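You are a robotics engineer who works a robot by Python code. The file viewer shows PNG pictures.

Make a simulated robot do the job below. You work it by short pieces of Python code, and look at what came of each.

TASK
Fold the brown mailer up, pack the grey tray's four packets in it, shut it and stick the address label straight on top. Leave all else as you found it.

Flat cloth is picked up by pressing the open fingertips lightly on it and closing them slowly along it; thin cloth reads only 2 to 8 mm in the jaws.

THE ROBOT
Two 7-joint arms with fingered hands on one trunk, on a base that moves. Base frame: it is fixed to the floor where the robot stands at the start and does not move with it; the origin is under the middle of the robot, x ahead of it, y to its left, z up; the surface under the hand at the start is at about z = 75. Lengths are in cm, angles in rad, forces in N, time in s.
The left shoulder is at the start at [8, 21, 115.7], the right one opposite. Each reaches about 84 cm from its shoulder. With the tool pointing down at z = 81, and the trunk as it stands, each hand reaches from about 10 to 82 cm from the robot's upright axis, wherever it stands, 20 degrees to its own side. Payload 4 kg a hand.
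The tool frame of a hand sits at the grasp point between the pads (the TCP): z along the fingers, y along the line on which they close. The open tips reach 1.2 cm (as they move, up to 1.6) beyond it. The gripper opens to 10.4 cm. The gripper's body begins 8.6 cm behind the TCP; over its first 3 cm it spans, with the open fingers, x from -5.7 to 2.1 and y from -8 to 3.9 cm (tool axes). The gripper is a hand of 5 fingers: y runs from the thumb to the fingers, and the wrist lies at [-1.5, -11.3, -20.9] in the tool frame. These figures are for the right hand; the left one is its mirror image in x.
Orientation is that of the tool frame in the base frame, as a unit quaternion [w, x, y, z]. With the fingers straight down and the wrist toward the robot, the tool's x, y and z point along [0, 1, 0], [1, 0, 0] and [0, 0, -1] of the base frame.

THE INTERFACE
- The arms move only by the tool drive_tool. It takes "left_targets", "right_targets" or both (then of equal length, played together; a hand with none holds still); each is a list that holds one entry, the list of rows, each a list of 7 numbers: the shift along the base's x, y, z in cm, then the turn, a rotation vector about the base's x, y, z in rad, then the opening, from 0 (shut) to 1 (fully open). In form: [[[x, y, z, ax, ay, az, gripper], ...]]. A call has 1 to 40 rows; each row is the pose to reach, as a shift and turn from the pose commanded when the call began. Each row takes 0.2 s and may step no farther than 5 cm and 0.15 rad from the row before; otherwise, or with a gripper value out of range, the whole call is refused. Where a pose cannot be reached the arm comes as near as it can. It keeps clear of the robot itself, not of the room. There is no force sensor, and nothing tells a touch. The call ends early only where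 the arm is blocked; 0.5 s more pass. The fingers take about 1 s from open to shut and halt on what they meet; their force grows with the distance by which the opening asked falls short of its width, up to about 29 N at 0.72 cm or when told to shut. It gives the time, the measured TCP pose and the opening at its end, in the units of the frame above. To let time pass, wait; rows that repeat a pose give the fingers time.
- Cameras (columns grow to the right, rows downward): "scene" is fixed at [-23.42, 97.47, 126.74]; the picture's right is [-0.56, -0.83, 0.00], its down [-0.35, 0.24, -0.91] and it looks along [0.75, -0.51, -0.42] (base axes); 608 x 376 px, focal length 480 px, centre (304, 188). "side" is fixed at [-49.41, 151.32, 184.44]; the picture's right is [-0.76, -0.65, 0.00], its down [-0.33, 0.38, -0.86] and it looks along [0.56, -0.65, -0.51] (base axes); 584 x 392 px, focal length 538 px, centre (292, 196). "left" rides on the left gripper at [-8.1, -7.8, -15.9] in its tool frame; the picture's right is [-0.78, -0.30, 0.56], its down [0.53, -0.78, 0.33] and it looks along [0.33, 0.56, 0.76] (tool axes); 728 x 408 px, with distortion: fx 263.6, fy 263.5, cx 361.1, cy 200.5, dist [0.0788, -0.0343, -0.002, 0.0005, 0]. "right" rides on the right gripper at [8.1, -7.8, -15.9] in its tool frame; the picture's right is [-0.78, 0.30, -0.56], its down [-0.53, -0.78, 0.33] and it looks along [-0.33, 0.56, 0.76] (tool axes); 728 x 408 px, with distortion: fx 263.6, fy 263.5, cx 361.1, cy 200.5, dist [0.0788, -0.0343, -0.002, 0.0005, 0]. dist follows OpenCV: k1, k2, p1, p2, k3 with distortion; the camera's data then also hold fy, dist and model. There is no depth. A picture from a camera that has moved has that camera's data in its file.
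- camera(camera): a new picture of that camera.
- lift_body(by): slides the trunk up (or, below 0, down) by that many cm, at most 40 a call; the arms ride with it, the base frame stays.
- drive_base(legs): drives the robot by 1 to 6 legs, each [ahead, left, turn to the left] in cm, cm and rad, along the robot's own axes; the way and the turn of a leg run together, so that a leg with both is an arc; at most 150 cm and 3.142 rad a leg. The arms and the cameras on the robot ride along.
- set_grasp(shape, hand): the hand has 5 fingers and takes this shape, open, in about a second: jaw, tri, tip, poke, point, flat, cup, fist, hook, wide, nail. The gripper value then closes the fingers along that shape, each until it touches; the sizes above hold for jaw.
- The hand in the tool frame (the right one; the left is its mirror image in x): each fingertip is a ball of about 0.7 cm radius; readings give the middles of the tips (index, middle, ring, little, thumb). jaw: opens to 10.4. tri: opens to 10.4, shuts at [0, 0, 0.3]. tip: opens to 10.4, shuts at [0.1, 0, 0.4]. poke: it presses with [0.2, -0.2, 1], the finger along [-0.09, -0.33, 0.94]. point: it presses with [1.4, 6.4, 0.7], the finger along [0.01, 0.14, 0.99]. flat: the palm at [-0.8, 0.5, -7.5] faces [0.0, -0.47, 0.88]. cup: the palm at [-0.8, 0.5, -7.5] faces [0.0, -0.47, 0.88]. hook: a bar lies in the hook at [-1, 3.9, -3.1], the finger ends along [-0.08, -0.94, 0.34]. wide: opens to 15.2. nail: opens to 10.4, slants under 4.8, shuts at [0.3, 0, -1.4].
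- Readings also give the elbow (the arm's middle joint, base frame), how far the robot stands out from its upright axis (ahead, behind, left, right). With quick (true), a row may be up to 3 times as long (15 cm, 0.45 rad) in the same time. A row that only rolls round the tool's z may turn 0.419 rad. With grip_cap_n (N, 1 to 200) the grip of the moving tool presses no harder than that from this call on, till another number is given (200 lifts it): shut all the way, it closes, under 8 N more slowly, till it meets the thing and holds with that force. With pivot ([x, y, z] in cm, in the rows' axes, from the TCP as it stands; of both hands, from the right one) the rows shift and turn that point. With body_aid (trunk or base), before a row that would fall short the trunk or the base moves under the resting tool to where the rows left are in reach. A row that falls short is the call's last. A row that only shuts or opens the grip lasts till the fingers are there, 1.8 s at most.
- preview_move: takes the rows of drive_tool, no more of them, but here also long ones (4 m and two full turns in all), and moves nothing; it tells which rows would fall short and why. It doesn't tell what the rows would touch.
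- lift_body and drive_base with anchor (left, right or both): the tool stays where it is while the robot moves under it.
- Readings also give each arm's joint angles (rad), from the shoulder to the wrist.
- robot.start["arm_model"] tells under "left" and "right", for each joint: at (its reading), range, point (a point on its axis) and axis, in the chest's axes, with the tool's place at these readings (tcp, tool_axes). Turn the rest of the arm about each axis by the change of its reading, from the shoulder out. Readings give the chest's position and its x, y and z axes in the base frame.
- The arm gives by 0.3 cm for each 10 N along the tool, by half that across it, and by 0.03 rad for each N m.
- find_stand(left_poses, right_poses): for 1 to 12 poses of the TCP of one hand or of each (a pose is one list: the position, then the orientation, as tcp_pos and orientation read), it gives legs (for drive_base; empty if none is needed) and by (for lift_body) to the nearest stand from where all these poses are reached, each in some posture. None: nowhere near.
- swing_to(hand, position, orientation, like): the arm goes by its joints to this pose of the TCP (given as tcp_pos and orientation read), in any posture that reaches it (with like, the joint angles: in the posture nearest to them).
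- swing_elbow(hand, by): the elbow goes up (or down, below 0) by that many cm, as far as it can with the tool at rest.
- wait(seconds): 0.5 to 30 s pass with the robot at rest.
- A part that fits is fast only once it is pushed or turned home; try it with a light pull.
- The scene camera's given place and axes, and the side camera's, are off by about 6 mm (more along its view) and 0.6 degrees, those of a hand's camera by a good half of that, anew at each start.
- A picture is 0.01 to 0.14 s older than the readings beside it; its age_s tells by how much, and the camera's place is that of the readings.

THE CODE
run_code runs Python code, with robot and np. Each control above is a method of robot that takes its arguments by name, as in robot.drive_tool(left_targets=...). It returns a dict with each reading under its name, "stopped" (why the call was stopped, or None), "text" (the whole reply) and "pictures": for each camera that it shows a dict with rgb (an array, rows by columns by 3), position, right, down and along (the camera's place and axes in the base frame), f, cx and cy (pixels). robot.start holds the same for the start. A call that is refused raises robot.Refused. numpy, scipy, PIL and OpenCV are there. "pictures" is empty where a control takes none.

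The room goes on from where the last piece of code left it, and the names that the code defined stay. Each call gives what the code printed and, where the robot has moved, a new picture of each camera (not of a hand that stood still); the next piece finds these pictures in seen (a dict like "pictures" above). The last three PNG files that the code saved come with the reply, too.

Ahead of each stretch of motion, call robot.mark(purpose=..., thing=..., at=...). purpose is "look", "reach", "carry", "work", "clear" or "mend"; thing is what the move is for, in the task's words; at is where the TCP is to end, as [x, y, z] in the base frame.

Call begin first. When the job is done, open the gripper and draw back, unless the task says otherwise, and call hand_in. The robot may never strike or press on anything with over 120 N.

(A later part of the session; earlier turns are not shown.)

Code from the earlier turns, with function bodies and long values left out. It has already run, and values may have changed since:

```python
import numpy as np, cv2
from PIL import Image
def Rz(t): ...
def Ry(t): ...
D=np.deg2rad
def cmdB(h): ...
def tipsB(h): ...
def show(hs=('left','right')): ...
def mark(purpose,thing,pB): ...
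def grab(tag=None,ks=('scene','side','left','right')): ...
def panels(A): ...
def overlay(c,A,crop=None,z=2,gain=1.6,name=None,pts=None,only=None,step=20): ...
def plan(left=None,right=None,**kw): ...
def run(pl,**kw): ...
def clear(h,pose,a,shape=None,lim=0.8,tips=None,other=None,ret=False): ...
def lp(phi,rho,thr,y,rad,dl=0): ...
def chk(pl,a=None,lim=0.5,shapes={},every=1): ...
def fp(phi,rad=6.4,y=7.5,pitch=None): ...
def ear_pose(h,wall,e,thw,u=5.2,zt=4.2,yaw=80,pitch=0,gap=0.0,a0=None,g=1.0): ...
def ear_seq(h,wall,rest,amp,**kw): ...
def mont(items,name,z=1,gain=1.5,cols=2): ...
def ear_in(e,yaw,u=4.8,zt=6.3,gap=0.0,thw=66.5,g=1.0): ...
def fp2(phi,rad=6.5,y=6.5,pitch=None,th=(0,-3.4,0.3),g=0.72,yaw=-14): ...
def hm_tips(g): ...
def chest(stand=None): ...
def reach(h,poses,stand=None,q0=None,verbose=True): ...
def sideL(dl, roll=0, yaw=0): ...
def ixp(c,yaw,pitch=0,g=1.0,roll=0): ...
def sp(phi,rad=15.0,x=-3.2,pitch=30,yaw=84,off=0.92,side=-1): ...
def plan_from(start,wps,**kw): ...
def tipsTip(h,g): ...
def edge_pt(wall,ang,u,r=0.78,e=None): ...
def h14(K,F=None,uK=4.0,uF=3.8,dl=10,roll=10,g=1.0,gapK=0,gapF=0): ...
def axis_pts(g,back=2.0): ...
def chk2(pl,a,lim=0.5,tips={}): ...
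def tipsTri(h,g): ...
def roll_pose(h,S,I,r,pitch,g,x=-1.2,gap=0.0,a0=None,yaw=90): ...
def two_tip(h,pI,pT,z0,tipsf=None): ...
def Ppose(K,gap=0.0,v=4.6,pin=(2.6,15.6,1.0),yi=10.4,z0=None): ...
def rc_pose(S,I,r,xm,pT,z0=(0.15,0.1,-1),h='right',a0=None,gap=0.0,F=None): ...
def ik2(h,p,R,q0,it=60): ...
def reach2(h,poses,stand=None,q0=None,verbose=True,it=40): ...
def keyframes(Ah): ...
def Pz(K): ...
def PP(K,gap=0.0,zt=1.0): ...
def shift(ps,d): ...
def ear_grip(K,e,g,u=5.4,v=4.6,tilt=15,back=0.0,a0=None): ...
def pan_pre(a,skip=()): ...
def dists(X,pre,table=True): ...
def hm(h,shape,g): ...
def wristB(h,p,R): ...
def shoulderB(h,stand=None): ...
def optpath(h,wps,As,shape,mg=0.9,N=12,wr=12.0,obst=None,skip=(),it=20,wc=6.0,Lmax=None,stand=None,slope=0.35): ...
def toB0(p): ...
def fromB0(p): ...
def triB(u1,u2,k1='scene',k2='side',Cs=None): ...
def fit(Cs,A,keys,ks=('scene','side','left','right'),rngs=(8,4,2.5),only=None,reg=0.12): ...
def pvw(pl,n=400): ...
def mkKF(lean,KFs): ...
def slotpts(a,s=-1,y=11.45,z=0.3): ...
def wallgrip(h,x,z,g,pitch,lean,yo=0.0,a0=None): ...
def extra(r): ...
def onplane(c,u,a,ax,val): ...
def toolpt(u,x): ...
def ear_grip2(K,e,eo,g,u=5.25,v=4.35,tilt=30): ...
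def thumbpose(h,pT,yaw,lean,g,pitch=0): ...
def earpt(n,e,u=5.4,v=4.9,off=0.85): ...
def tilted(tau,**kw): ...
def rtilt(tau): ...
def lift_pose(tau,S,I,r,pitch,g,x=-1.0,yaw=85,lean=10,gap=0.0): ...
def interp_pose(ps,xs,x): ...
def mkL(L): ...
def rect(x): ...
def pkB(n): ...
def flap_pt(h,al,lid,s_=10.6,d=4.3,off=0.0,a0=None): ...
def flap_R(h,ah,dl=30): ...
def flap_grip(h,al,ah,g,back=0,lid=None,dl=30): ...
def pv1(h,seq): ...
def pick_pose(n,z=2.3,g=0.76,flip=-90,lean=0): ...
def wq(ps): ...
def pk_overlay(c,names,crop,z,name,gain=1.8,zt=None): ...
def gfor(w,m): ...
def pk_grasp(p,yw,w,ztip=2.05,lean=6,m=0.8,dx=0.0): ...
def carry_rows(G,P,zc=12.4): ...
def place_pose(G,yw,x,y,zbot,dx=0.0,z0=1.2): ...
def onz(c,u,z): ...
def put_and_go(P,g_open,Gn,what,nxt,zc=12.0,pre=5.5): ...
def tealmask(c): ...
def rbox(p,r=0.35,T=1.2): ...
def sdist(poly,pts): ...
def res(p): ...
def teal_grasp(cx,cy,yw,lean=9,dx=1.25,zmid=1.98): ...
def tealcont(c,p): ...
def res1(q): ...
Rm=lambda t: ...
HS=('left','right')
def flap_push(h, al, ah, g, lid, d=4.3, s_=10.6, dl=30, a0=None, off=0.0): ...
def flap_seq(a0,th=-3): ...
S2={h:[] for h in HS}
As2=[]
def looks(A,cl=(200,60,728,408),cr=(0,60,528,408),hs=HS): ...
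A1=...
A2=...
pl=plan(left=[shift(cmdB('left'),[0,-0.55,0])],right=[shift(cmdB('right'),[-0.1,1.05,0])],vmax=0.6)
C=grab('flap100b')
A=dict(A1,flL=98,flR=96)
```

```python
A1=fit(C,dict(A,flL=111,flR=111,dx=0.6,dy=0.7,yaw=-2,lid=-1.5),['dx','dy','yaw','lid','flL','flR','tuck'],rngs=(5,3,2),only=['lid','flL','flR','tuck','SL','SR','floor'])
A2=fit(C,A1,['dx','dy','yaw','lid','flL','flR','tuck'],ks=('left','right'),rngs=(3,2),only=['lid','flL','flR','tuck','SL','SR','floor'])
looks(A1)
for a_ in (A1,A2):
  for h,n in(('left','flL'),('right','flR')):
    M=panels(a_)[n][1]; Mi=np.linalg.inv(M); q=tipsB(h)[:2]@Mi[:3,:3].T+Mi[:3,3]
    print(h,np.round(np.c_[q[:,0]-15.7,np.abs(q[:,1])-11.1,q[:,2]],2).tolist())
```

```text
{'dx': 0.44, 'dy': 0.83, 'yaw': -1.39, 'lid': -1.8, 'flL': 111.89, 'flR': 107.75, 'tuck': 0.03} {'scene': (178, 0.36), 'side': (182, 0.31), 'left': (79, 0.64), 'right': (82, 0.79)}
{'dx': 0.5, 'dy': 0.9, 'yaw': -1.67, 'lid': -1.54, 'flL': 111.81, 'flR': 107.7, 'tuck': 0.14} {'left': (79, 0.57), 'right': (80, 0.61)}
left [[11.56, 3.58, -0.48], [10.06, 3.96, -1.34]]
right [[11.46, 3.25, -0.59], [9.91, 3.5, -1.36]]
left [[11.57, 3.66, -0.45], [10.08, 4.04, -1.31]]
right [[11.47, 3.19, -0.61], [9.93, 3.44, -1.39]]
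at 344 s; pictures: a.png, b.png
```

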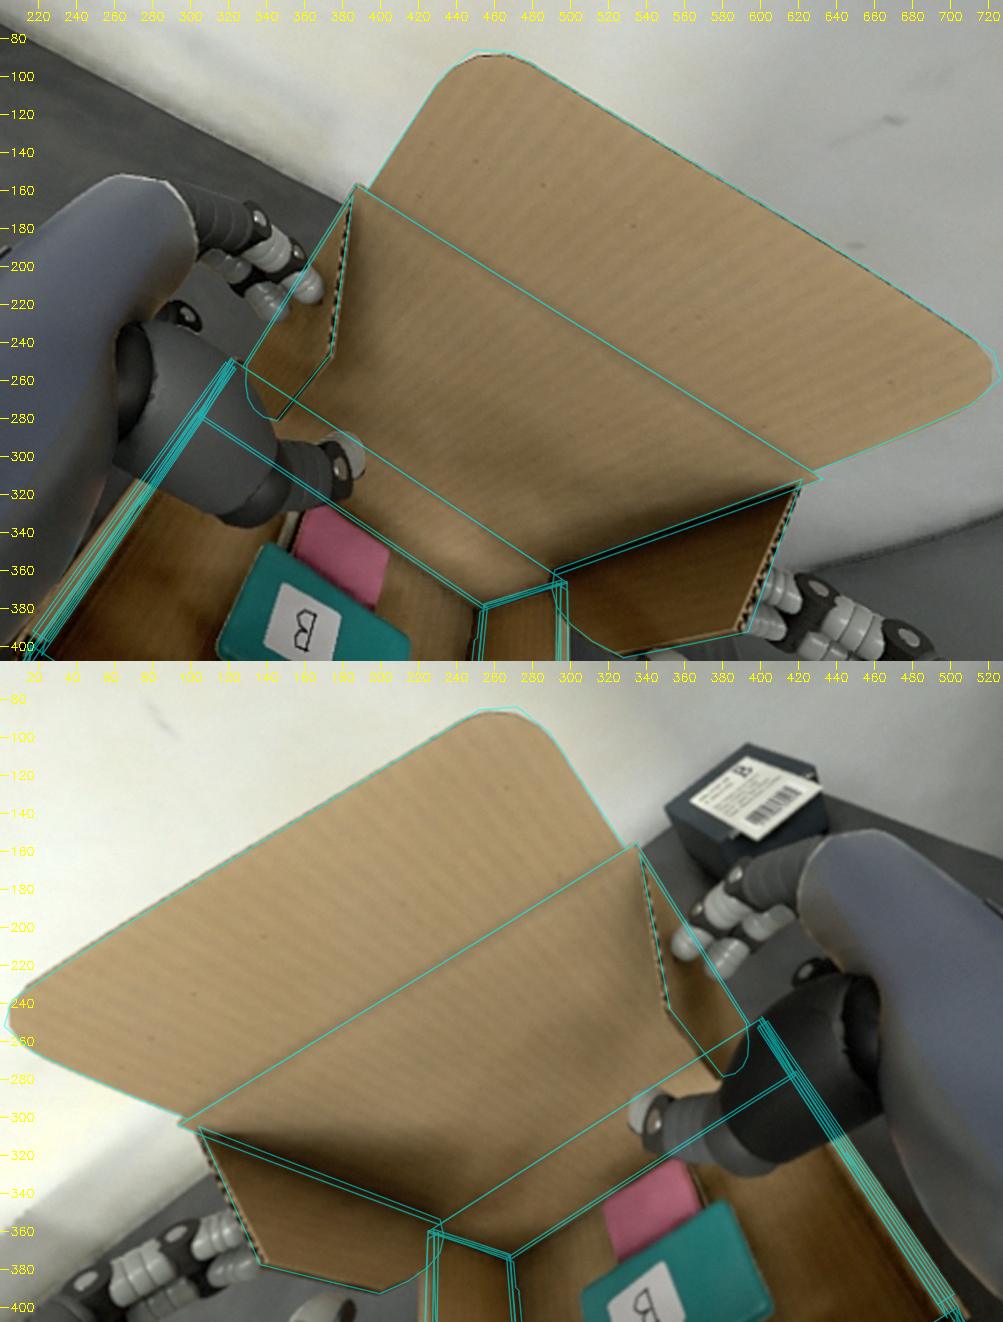

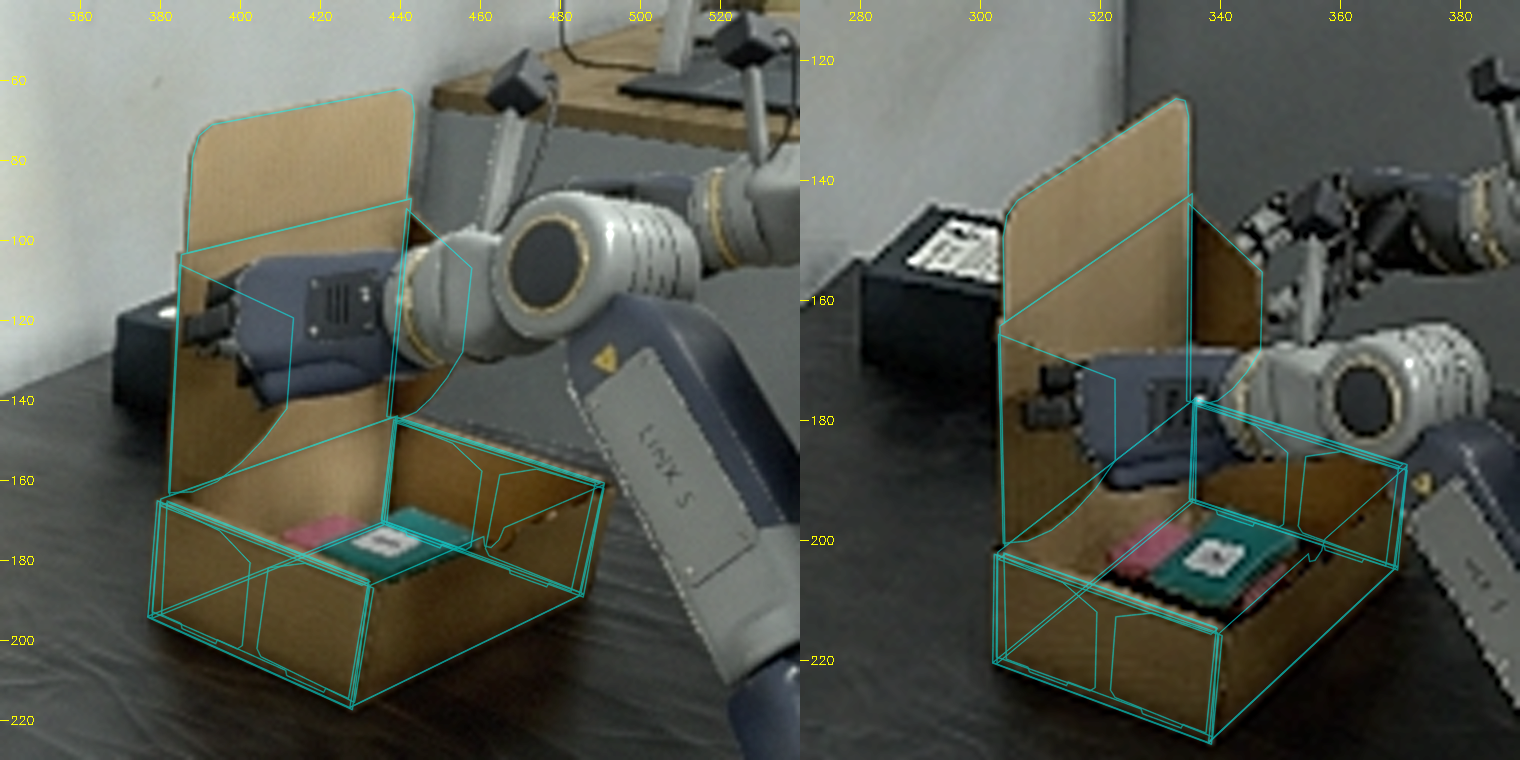

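```python
A=dict(A1,dx=0.47,dy=0.86,yaw=-1.5,lid=-1.7,tuck=0)
def lidmove(p,a0,th):
    M0=panels(a0)['lid'][1]; M1=panels(dict(a0,lid=th))['lid'][1]
    return (M1@np.linalg.inv(M0)@np.r_[p,1])[:3]
S3={h:[] for h in HS}; As3=[]
ey=Rz(D(A['yaw']))@[0,1,0]
ths=np.linspace(A['lid'],50,11)[1:]
for th in ths:
    t=min(1,(th-A['lid'])/15)*0.8+0.2*(th-A['lid'])/52
    for h,rel in(('left',0.75),('right',-0.5)):
        p=tipsB(h)[0]; cur=cmdB(h)
        S3[h].append((cur[0]+lidmove(p,A,th)-p+ey*rel*t,cur[1],cur[2]))
    As3.append(dict(A,lid=th,flL=112-12*t,flR=108-8*t))
chk2({h:S3[h][::3] for h in HS},As3[::3],1.2,{'left':tipsTri,'right':tipsTri})
pl=plan(left=S3['left'],right=S3['right'],vmax=1.3)
print(len(pl['left']))
if pvw(pl,100):
    mark('work','mailer lid',S3['left'][-1][0])
    r=run(pl); show()
    C=grab('lid50'); A=dict(As3[-1]); looks(A,(200,0,728,408),(0,0,528,408))
```

```text
0  L[1.2, 9.4, 18.9] ixT-flL:-0.4 mdT-flL:0.4 ixM-flL:0.5 R[0.9, -8.1, 18.9] ixT-flR:-0.4 mdT-flR:0.4 ixM-flR:0.5
1  L[-1.7, 9.9, 17.3] ixT-flL:-0.5 mdT-flL:0.3 ixM-flL:0.4 R[-2.0, -8.3, 17.4] ixT-flR:-0.4 mdT-flR:0.4 ixM-flR:0.5
2  L[-4.0, 10.1, 15.1] ixT-flL:-0.5 mdT-flL:0.4 ixM-flL:0.4 R[-4.4, -8.3, 15.3] ixT-flR:-0.4 mdT-flR:0.4 ixM-flR:0.5
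3  L[-5.7, 10.1, 12.3] ixT-flL:-0.5 mdT-flL:0.4 ixM-flL:0.4 R[-6.1, -8.3, 12.5] ixT-flR:-0.4 ixM-flR:0.4 mdT-flR:0.4
10
every row is in reach
left fingertips at the last pose, as now bent (base frame): [[45.5, 19.8, 88.0
left tri tcpB [-5.52 10.22 12.45] err [0.2  0.08 0.18] rot err [ 0.003  0.003 -0.   ] w 5.21
   tips tool [[-0.84, 3.16, 0.39], [0.86, 3.27, 0.34], [2.51, -0.67, -5.43], [3.57, -0.93, -6.18], [-0.02, -3.41, 0.25]]
   tips B [[-2.65, 11.74, 12.98], [-3.16, 12.49, 11.53], [-9.96, 14.25, 13.02], [-10.94, 14.96, 12.48], [-7.93, 7.8, 12.34]]
   q [0.405, -0.595, -0.611, 2.215, -0.007, -0.574, 0.883] elbowB [-56.1  14.6  16.2]
right tri tcpB [-6.14 -8.39 12.59] err [-0.07 -0.11  0.06] rot err [ 0.002  0.004 -0.002] w 5.23
   tips tool [[0.83, 3.32, 0.38], [-0.91, 3.44, 0.43], [-2.52, -0.73, -5.59], [-3.67, -0.75, -6.16], [0.04, -3.4, 0.3]]
   tips B [[-3.2, -10.09, 13.1], [-3.68, -10.78, 11.57], [-10.82, -12.38, 13.21], [-11.56, -13.15, 12.51], [-8.45, -5.87, 12.49]]
   q [-0.36, -0.749, -0.026, 2.34, -0.724, -0.585, 2.026] elbowB [-53.5 -29.2  19.4]
base [-44.9   1. ] 0.132 chest z 114.73 t 348.2
at 348 s; pictures: scene, right, left, side, a.png, b.png
```

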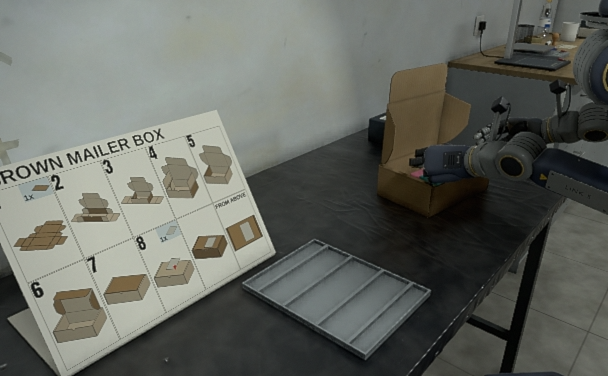

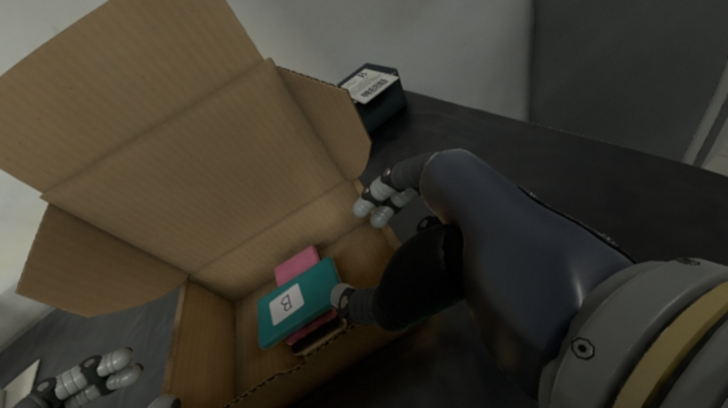

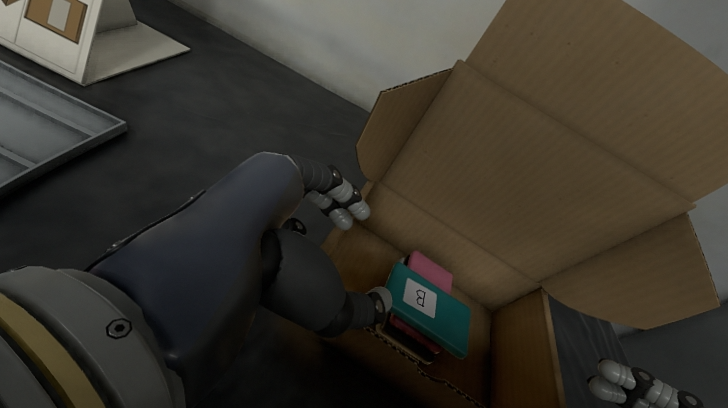

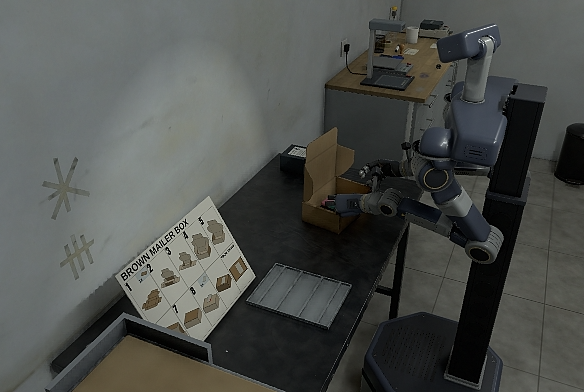

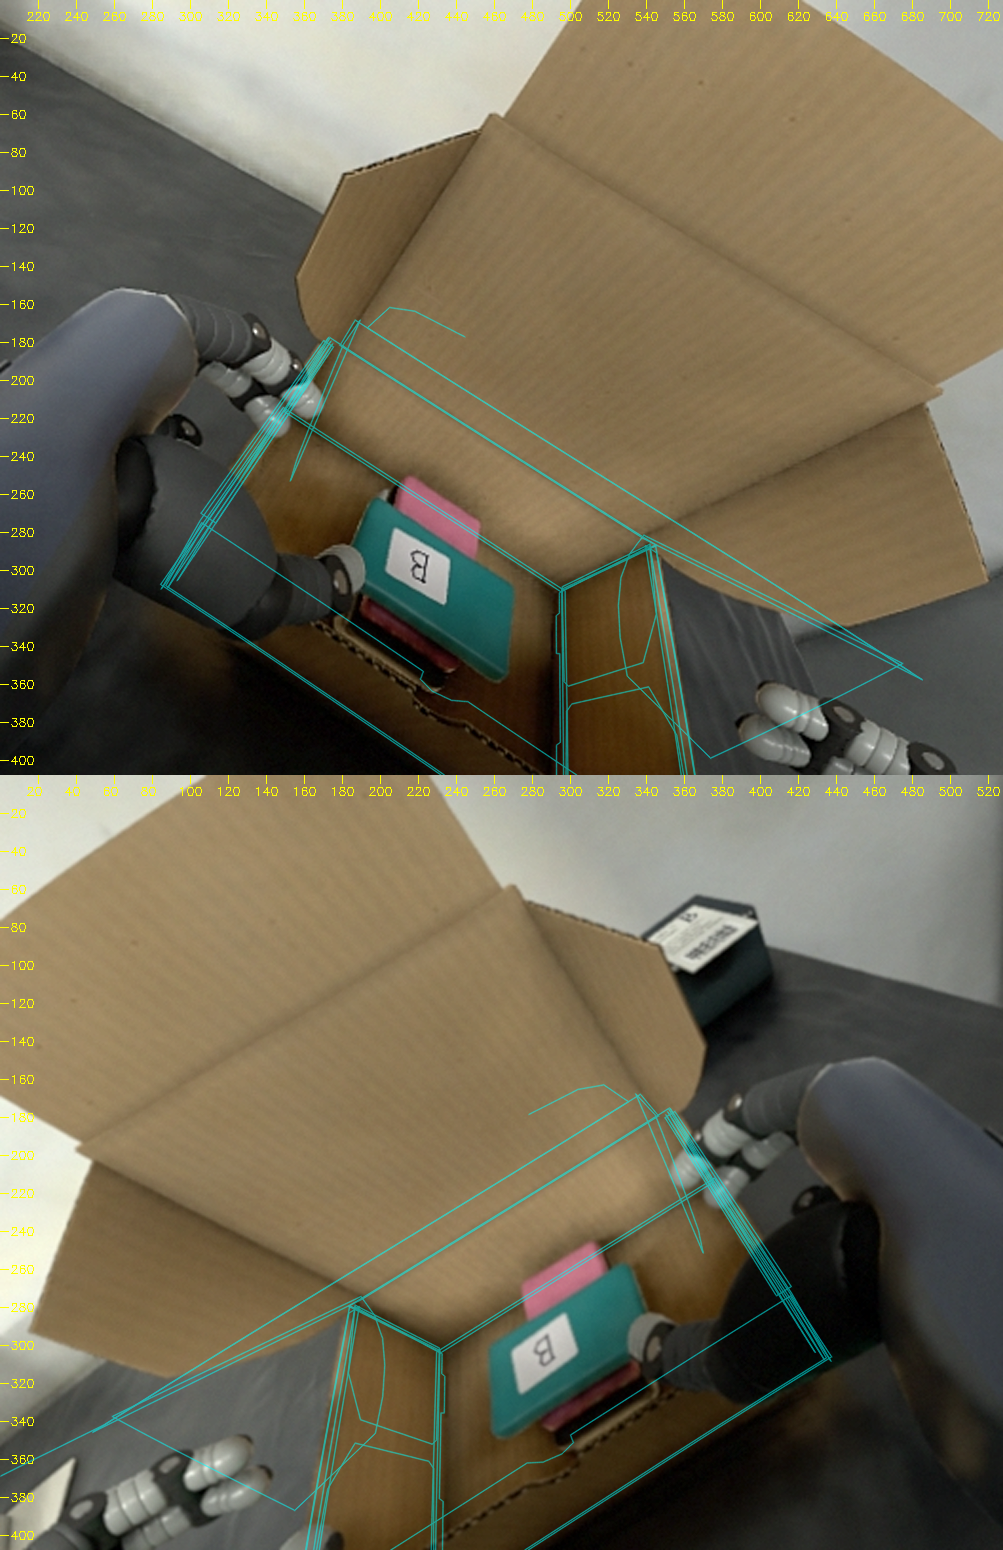

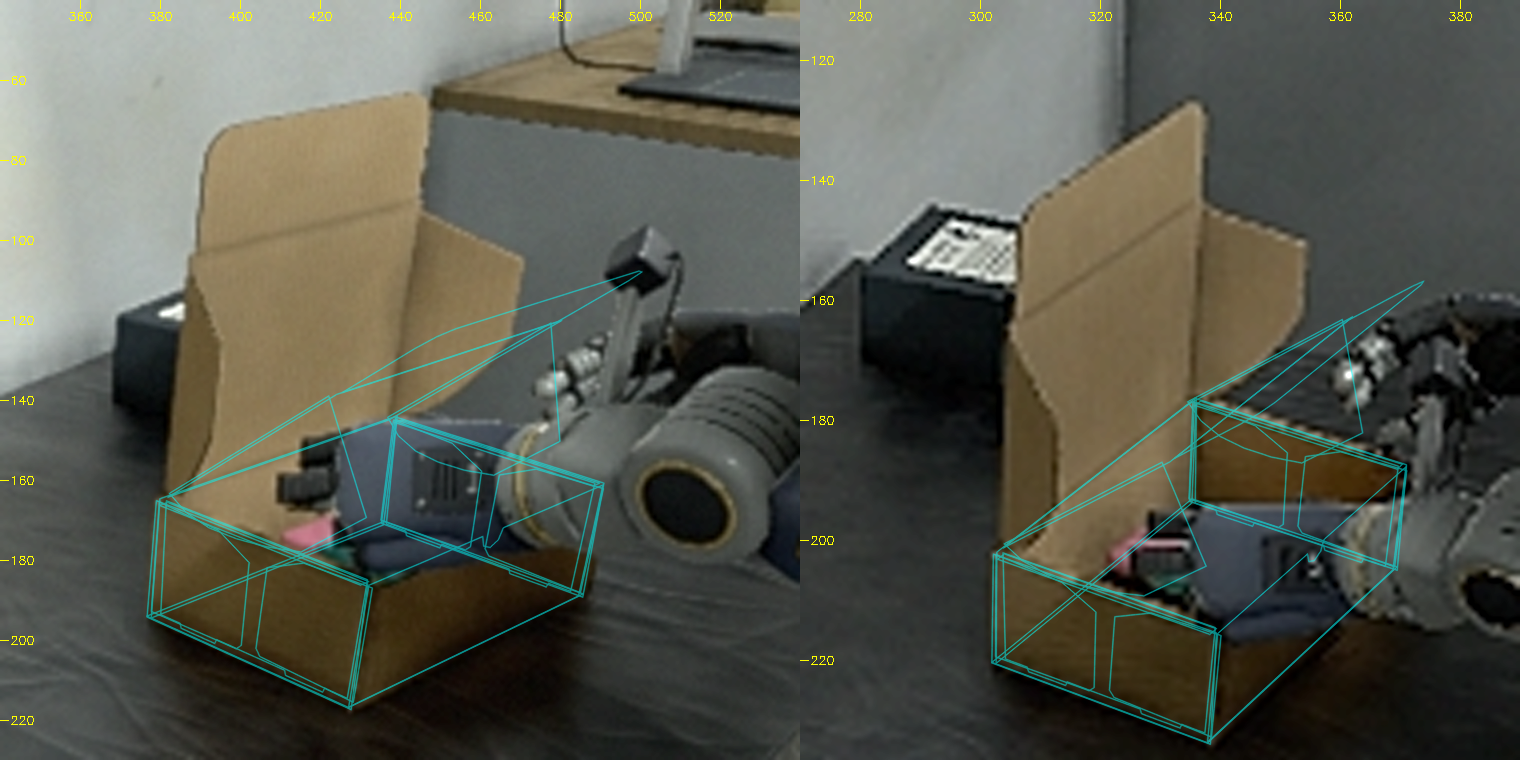

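```python
A=fit(C,dict(A,flL=52,flR=50,lid=1.5),['dx','dy','yaw','lid','flL','flR','tuck'],rngs=(6,3,2),only=['lid','flL','flR','tuck','SL','SR','floor'])
looks(A,(200,0,728,408),(0,0,528,408))
def corner(h,al,th,rho,ah=-18,dl=35,g=0.45,s0=11.0,gap=0.0,a0=None):
    n='flL' if h=='left' else 'flR'; a_=dict(a0 or A); a_['lid']=th; a_[n]=al; Pn=panels(a_)
    Ml,Mf=Pn['lid'][1],Pn[n][1]; yw=Rz(D(a_['yaw']))
    R=yw@Ry(D(-rho))@yw.T@flap_R(h,ah,dl); T_=np.array(tipsTri(h,g))@R.T
    nl,nf,es=-Ml[:3,2],-Mf[:3,2],Ml[:3,0]
    k=min((0,1),key=lambda i:T_[i]@nl)
    p=np.linalg.solve(np.array([nl,nf,es]),[Ml[:3,3]@nl+0.62+gap-T_[k]@nl,Mf[:3,3]@nf+0.6-T_[4]@nf,Ml[:3,3]@es+15.7+s0-T_[:2].mean(0)@es])
    f=(p+T_[:2]-Ml[:3,3])@Ml[:3,:3]; t=(p+T_[4]-Mf[:3,3])@Mf[:3,:3]
    info=f'fingers s,y,n {np.round(f-[15.7,0,0],1).tolist()} thumb s {t[0]-15.7:.1f} d {abs(t[1])-11.1:.1f} z {(p+T_[4])[2]:.1f}'
    return (p,R,g),info,a_
for al,th,rho in((52,1,0),(75,1,0),(99,0,0),(99,25,15),(97,50,32)):
    ps,info,a_=corner('left',al,th,rho); print(al,th,np.round(ps[0],1),info,'|',clear('left',ps,a_,lim=0.8,tips=tipsTri('left',ps[2])))
```

```text
{'dx': 0.6, 'dy': 0.68, 'yaw': -1.32, 'lid': 1.81, 'flL': 56.33, 'flR': 57.67, 'tuck': -1.54} {'scene': (169, 0.34), 'side': (178, 0.25), 'left': (58, 0.81), 'right': (64, 0.47)}
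52 1 [ 6.8 15.7 19.4] fingers s,y,n [[11.7, 13.4, -0.6], [10.3, 14.4, -0.9]] thumb s 11.1 d 6.7 z 19.2 | thT-flL:-0.1 thM-flL:0.6
75 1 [ 6.7 13.  19.4] fingers s,y,n [[11.7, 10.8, -0.6], [10.3, 11.7, -0.9]] thumb s 11.1 d 5.2 z 19.2 | thT-flL:-0.1 ixT-lid:-0.1 ixT-flL:0.1 mdT-lid:0.4 mdT-flL:0.4 thM-flL:0.6 ixM-lid:0.7
99 0 [ 6.9 11.  19.4] fingers s,y,n [[11.7, 8.7, -0.6], [10.3, 9.7, -0.9]] thumb s 11.0 d 4.7 z 19.2 | thT-flL:-0.1 ixT-lid:-0.1 mdT-lid:0.2 thM-flL:0.6 ixM-lid:0.7
99 25 [ 2.  11.1 18. ] fingers s,y,n [[11.7, 8.7, -0.6], [10.3, 9.7, -0.7]] thumb s 12.0 d 4.8 z 17.1 | thT-flL:-0.1 ixT-lid:-0.1 mdT-lid:-0.0 thM-flL:0.5 ixM-lid:0.8
97 50 [-1.7 11.3 14.7] fingers s,y,n [[11.7, 8.9, -0.8], [10.3, 9.9, -0.6]] thumb s 12.8 d 4.6 z 12.9 | thT-flL:-0.1 mdT-lid:-0.1 ixT-lid:0.1 thM-flL:0.6 mdT-flL:0.6
at 348 s; pictures: a.png, b.png
```

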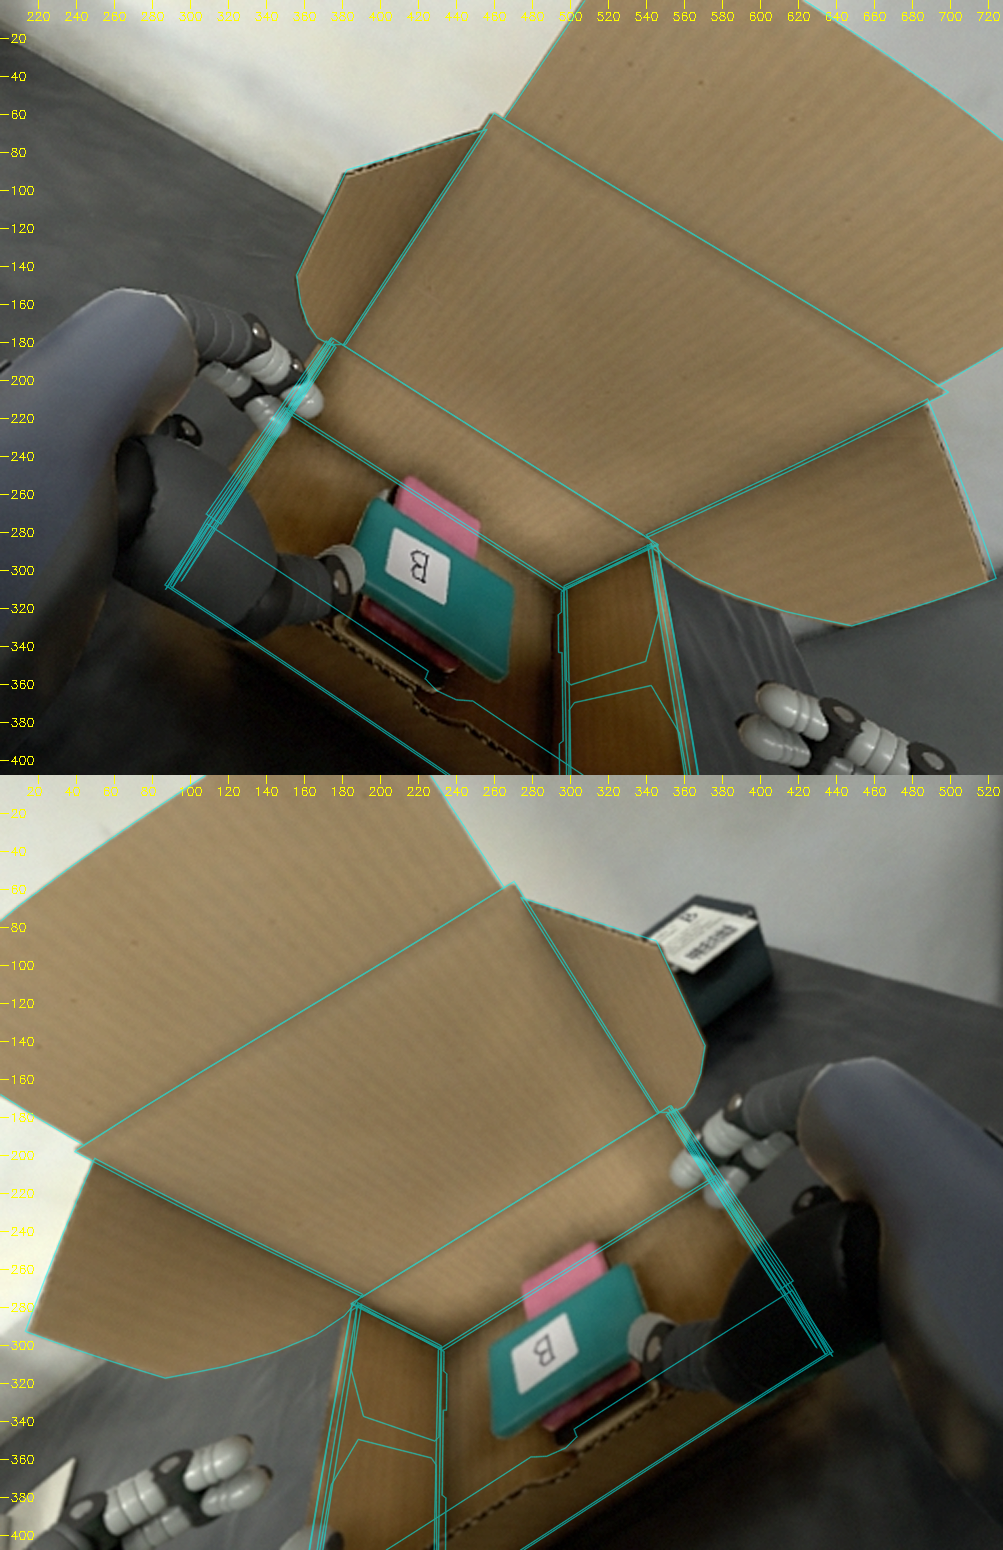

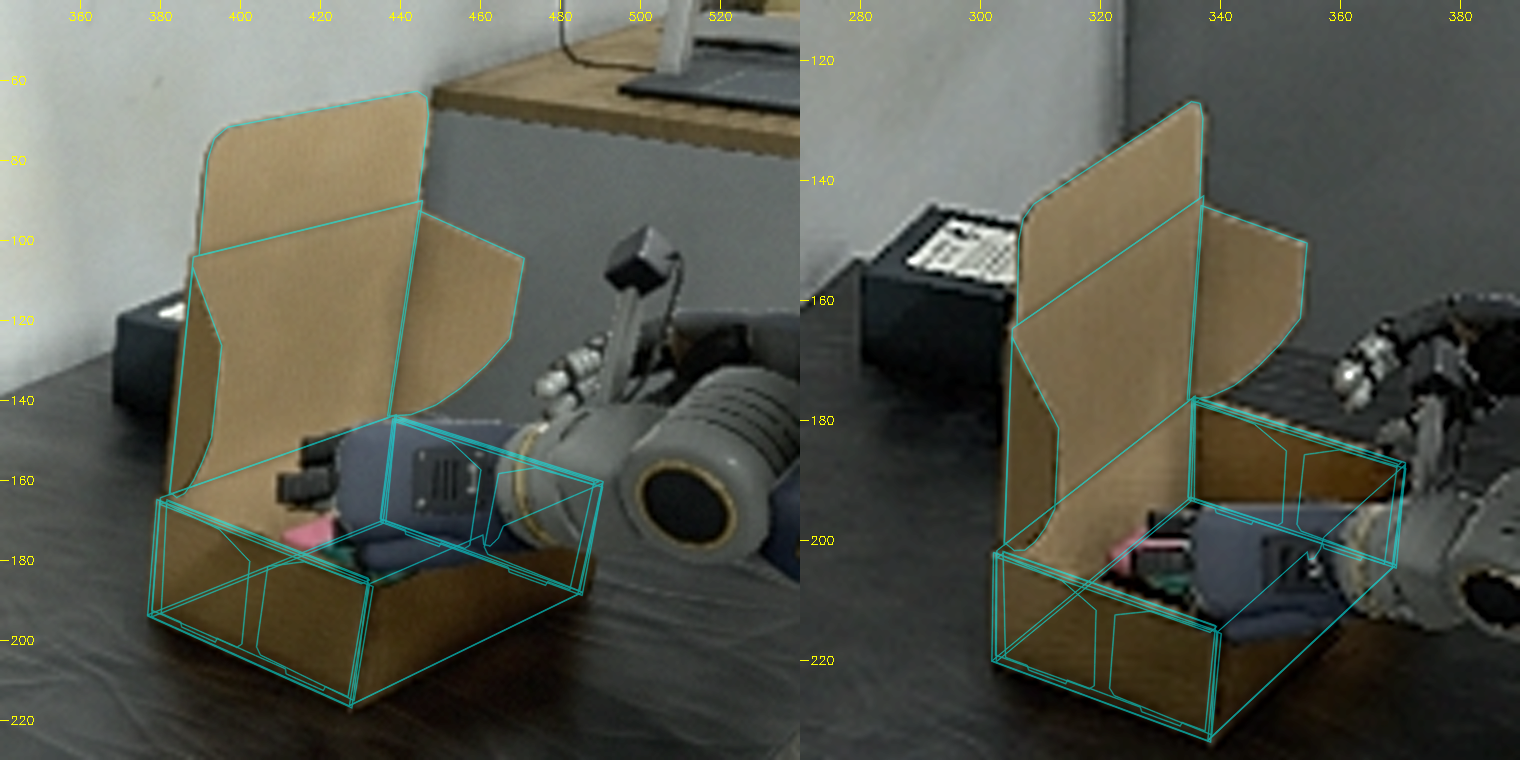

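```python
KW=dict(ah=-20,dl=35,g=0.38,s0=10.3)
def corner_seq(KW):
    S={h:[] for h in HS}; As=[]
    for al,th,rho,gap in[(57,1.5,0,0.5),(70,1,0,0.4),(85,0.5,0,0.2),(100,0,0,0.05)]+[(100-3*t,50*t,36*t,0) for t in np.linspace(0,1,9)[1:]]:
        for h in HS:
            ps,info,a_=corner(h,al,th,rho,gap=gap,**KW); S[h].append(ps)
        As.append(dict(A,lid=th,flL=al,flR=al))
        if len(As) in(1,4,8,12): print(al,th,np.round(ps[0],1),info)
    return S,As
SC,AsC=corner_seq(KW)
PA={}
for h in HS:
    s=1 if h=='left' else -1
    cur=cmdB(h); pre=shift(SC[h][0],[0.3,s*1.5,0.5])
    mid=interp_pose([cur,pre],[0,1],0.55); mid=(np.array([0,s*19.5,17.5]),mid[1],KW['g'])
    PA[h]=optpath(h,[cur,mid,pre],[A],'tri',mg=1.3,N=10,Lmax=58)
ap=plan(left=PA['left']+[SC['left'][0]],right=PA['right']+[SC['right'][0]],vmax=3.2,wmax=0.13)
print(len(ap['left']))
chk2(ap,A,0.8,{'left':tipsTri,'right':tipsTri})
full={h:ap[h]+SC[h][1:] for h in HS}
pvw(full,700)
for h in HS: o=reach2(h,full[h][::3]+[full[h][-1]])
```

```text
57 1.5 [  6.9 -13.1  18.7] fingers s,y,n [[11.0, -12.0, -1.1], [9.6, -12.9, -1.4]] thumb s 10.4 d 4.7 z 18.5
100 0 [  6.8 -10.   18.7] fingers s,y,n [[11.0, -8.8, -0.7], [9.6, -9.8, -1.0]] thumb s 10.3 d 3.9 z 18.5
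98.5 25.0 [  2.3 -10.   17.4] fingers s,y,n [[11.0, -8.9, -0.6], [9.6, -9.9, -0.8]] thumb s 10.9 d 4.0 z 16.4
97.0 50.0 [ -1.3 -10.   14.2] fingers s,y,n [[11.0, -9.0, -0.6], [9.6, -10.0, -0.6]] thumb s 11.5 d 4.0 z 12.5
path len 19.8, worst shortfall 0.02
path len 19.7, worst shortfall 0.02
10
9  L[7.5, 14.2, 18.7] thT-flL:-0.1 thM-flL:0.6 ixT-flL:0.8 ixT-lid:0.8 R[6.9, -13.1, 18.7] thT-flR:-0.0 thM-flR:0.7 ixT-flR:0.8 ixT-lid:0.8
every row is in reach
left fingertips at the last pose, as now bent (base frame): [[49.5, 18.1, 91.3], [50.7, 19.2, 90.4], [47.2, 25.6, 91.1], [47.6, 26.8, 90.8], [44.8, 20.4, 87.3]]
right fingertips at the last pose, as now bent (base frame): [[51.5, 0.5, 91.4], [52.8, -0.3, 90.5], [50.9, -7.5, 91.1], [51.6, -8.5, 90.8], [47.3, -2.9, 87.3]]
l [-5.  11.5 12.7] err 0.00 q [ 0.2  -0.47 -0.4   2.21  0.13 -0.65  0.9 ] margin 0.35@4 elbow [-54.  19.  14.]
l [-0.3 17.5 15.4] err 0.00 q [ 0.16  0.05  0.09  1.98  0.88 -1.27  0.34] margin 0.58@4 elbow [-40.  23.  10.]
l [ 4.7 17.8 17.7] err 0.00 q [ 0.58  0.53 -0.45  1.55  1.23 -1.43  0.2 ] margin 0.57@6 elbow [-30.  32.  13.]
l [ 7.5 14.2 18.7] err 0.00 q [ 0.6   0.87 -0.84  1.25  1.6  -1.32  0.08] margin 0.69@6 elbow [-25.  39.  19.]
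l [ 7.3 11.  18.7] err 0.00 q [ 0.6   0.89 -0.94  1.3   1.62 -1.22  0.14] margin 0.79@6 elbow [-24.  39.  20.]
l [ 3.8 11.2 17.9] err 0.00 q [ 0.77  0.7  -0.99  1.53  1.56 -1.14 -0.04] margin 0.87@6 elbow [-30.  38.  16.]
l [ 0.8 11.3 16. ] err 0.00 q [ 0.9   0.44 -0.98  1.66  1.49 -1.15 -0.34] margin 0.86@6 elbow [-35.  34.  12.]
l [-0.8 11.4 14.2] err 0.00 q [ 0.93  0.24 -0.88  1.69  1.47 -1.22 -0.62] margin 0.79@6 elbow [-38.  29.  10.]
r [-5.5 -9.7 13. ] err 0.00 q [-0.24 -0.74  0.08  2.35 -0.24 -0.48  1.55] margin 0.22@4 elbow [-55. -26.  19.]
r [ -1.2 -15.9  15.5] err 0.00 q [-0.65 -0.43  1.13  2.15  1.15 -1.03  0.44] margin 0.41@4 elbow [-45. -27.  13.]
r [  3.8 -16.5  17.7] err 0.00 q [-1.54 -0.75  1.8   1.77  1.61 -1.11  0.27] margin 0.33@1 elbow [-34. -39.  18.]
r [  6.9 -13.1  18.7] err 0.72 q [-1.85 -0.95  1.87  1.52  1.83 -1.14  0.12] margin 0.02@1 elbow [-27. -42.  22.]
r [  6.8 -10.   18.7] err 2.26 q [-1.85 -0.96  1.82  1.58  1.8  -1.06  0.19] margin 0.02@1 elbow [-26. -42.  22.]
r [  3.4 -10.   17.9] err 0.00 q [-1.69 -0.75  1.77  1.77  1.68 -1.03 -0.01] margin 0.18@1 elbow [-31. -39.  18.]
r [  0.3 -10.   16. ] err 0.00 q [-1.37 -0.5   1.62  1.87  1.62 -1.08 -0.35] margin 0.49@1 elbow [-37. -33.  13.]
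r [ -1.3 -10.   14.2] err 0.00 q [-0.99 -0.29  1.39  1.88  1.58 -1.21 -0.64] margin 0.68@4 elbow [-40. -26.  11.]
at 348 s; pictures: scene, side
```

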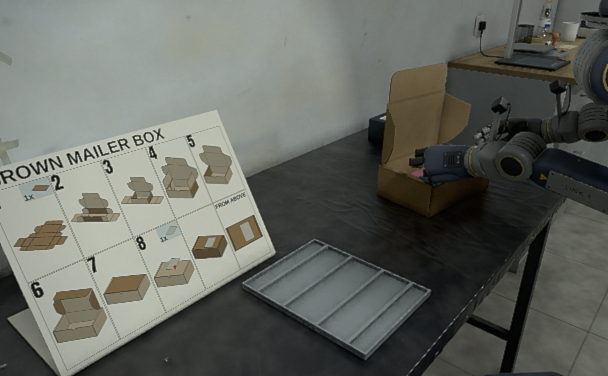

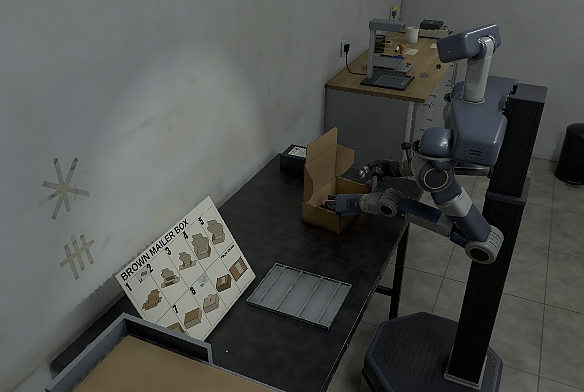

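```python
KW=dict(ah=-20,dl=35,g=0.41,s0=10.2)
SC,AsC=corner_seq(KW)
for h in HS:
    s=1 if h=='left' else -1
    cur=cmdB(h); pre=shift(SC[h][0],[0.3,s*1.5,0.5])
    mid=interp_pose([cur,pre],[0,1],0.55); mid=(np.array([0,s*19.5,17.5]),mid[1],KW['g'])
    PA[h]=optpath(h,[cur,mid,pre],[A],'tri',mg=1.3,N=10,Lmax=58)
ap=plan(left=PA['left']+[SC['left'][0]],right=PA['right']+[SC['right'][0]],vmax=3.0,wmax=0.125)
full={h:ap[h]+SC[h][1:4] for h in HS}
if pvw(full,30):
    mark('mend','side flaps of the mailer lid',SC['left'][3][0])
    r=run(full); show()
    C=grab('corner0'); A=dict(AsC[3]); looks(A)
```

```text
57 1.5 [  6.8 -13.2  18.6] fingers s,y,n [[10.9, -12.1, -1.1], [9.5, -13.0, -1.4]] thumb s 10.3 d 5.1 z 18.4
100 0 [ 6.7 -9.9 18.6] fingers s,y,n [[10.9, -8.7, -0.7], [9.5, -9.6, -1.0]] thumb s 10.2 d 4.2 z 18.4
98.5 25.0 [ 2.2 -9.9 17.2] fingers s,y,n [[10.9, -8.8, -0.6], [9.5, -9.7, -0.8]] thumb s 10.9 d 4.3 z 16.2
97.0 50.0 [-1.3 -9.9 14.1] fingers s,y,n [[10.9, -8.9, -0.6], [9.5, -9.8, -0.6]] thumb s 11.5 d 4.3 z 12.3
path len 19.5, worst shortfall 0.03
path len 19.5, worst shortfall 0.03
every row is in reach
left fin
left tri tcpB [ 7.36 11.17 18.73] err [0.21 0.24 0.14] rot err [ 0.003  0.002 -0.001] w 4.37
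   tips tool [[-0.89, 2.79, 0.42], [0.91, 2.89, 0.4], [2.51, -0.67, -5.43], [3.57, -0.93, -6.18], [0.03, -2.98, 0.2]]
   tips B [[9.65, 9.35, 19.21], [10.12, 10.3, 17.75], [8.89, 16.89, 19.8], [9.09, 18.13, 19.37], [4.54, 12.12, 18.6]]
   q [0.183, 0.693, -0.169, 1.314, 1.161, -1.574, 0.082] elbowB [-22.7  28.7  15.4]
right tri tcpB [  6.66 -10.07  18.78] err [-0.02 -0.21  0.19] rot err [ 0.002 -0.    -0.001] w 4.3
   tips tool [[0.86, 2.78, 0.37], [-0.94, 2.79, 0.4], [-2.52, -0.73, -5.59], [-3.67, -0.75, -6.16], [0.01, -3.01, 0.3]]
   tips B [[9.04, -8.43, 19.28], [9.37, -9.38, 17.78], [7.89, -16.02, 19.91], [8.23, -17.09, 19.29], [3.72, -10.8, 18.61]]
   q [-1.852, -1.075, 1.679, 1.602, 1.939, -0.939, 0.157] elbowB [-25.4 -43.7  25.5]
base [-44.9   1. ] 0.132 chest z 114.94 t 351.9
at 352 s; pictures: scene, right, left, side, a.png, b.png
```

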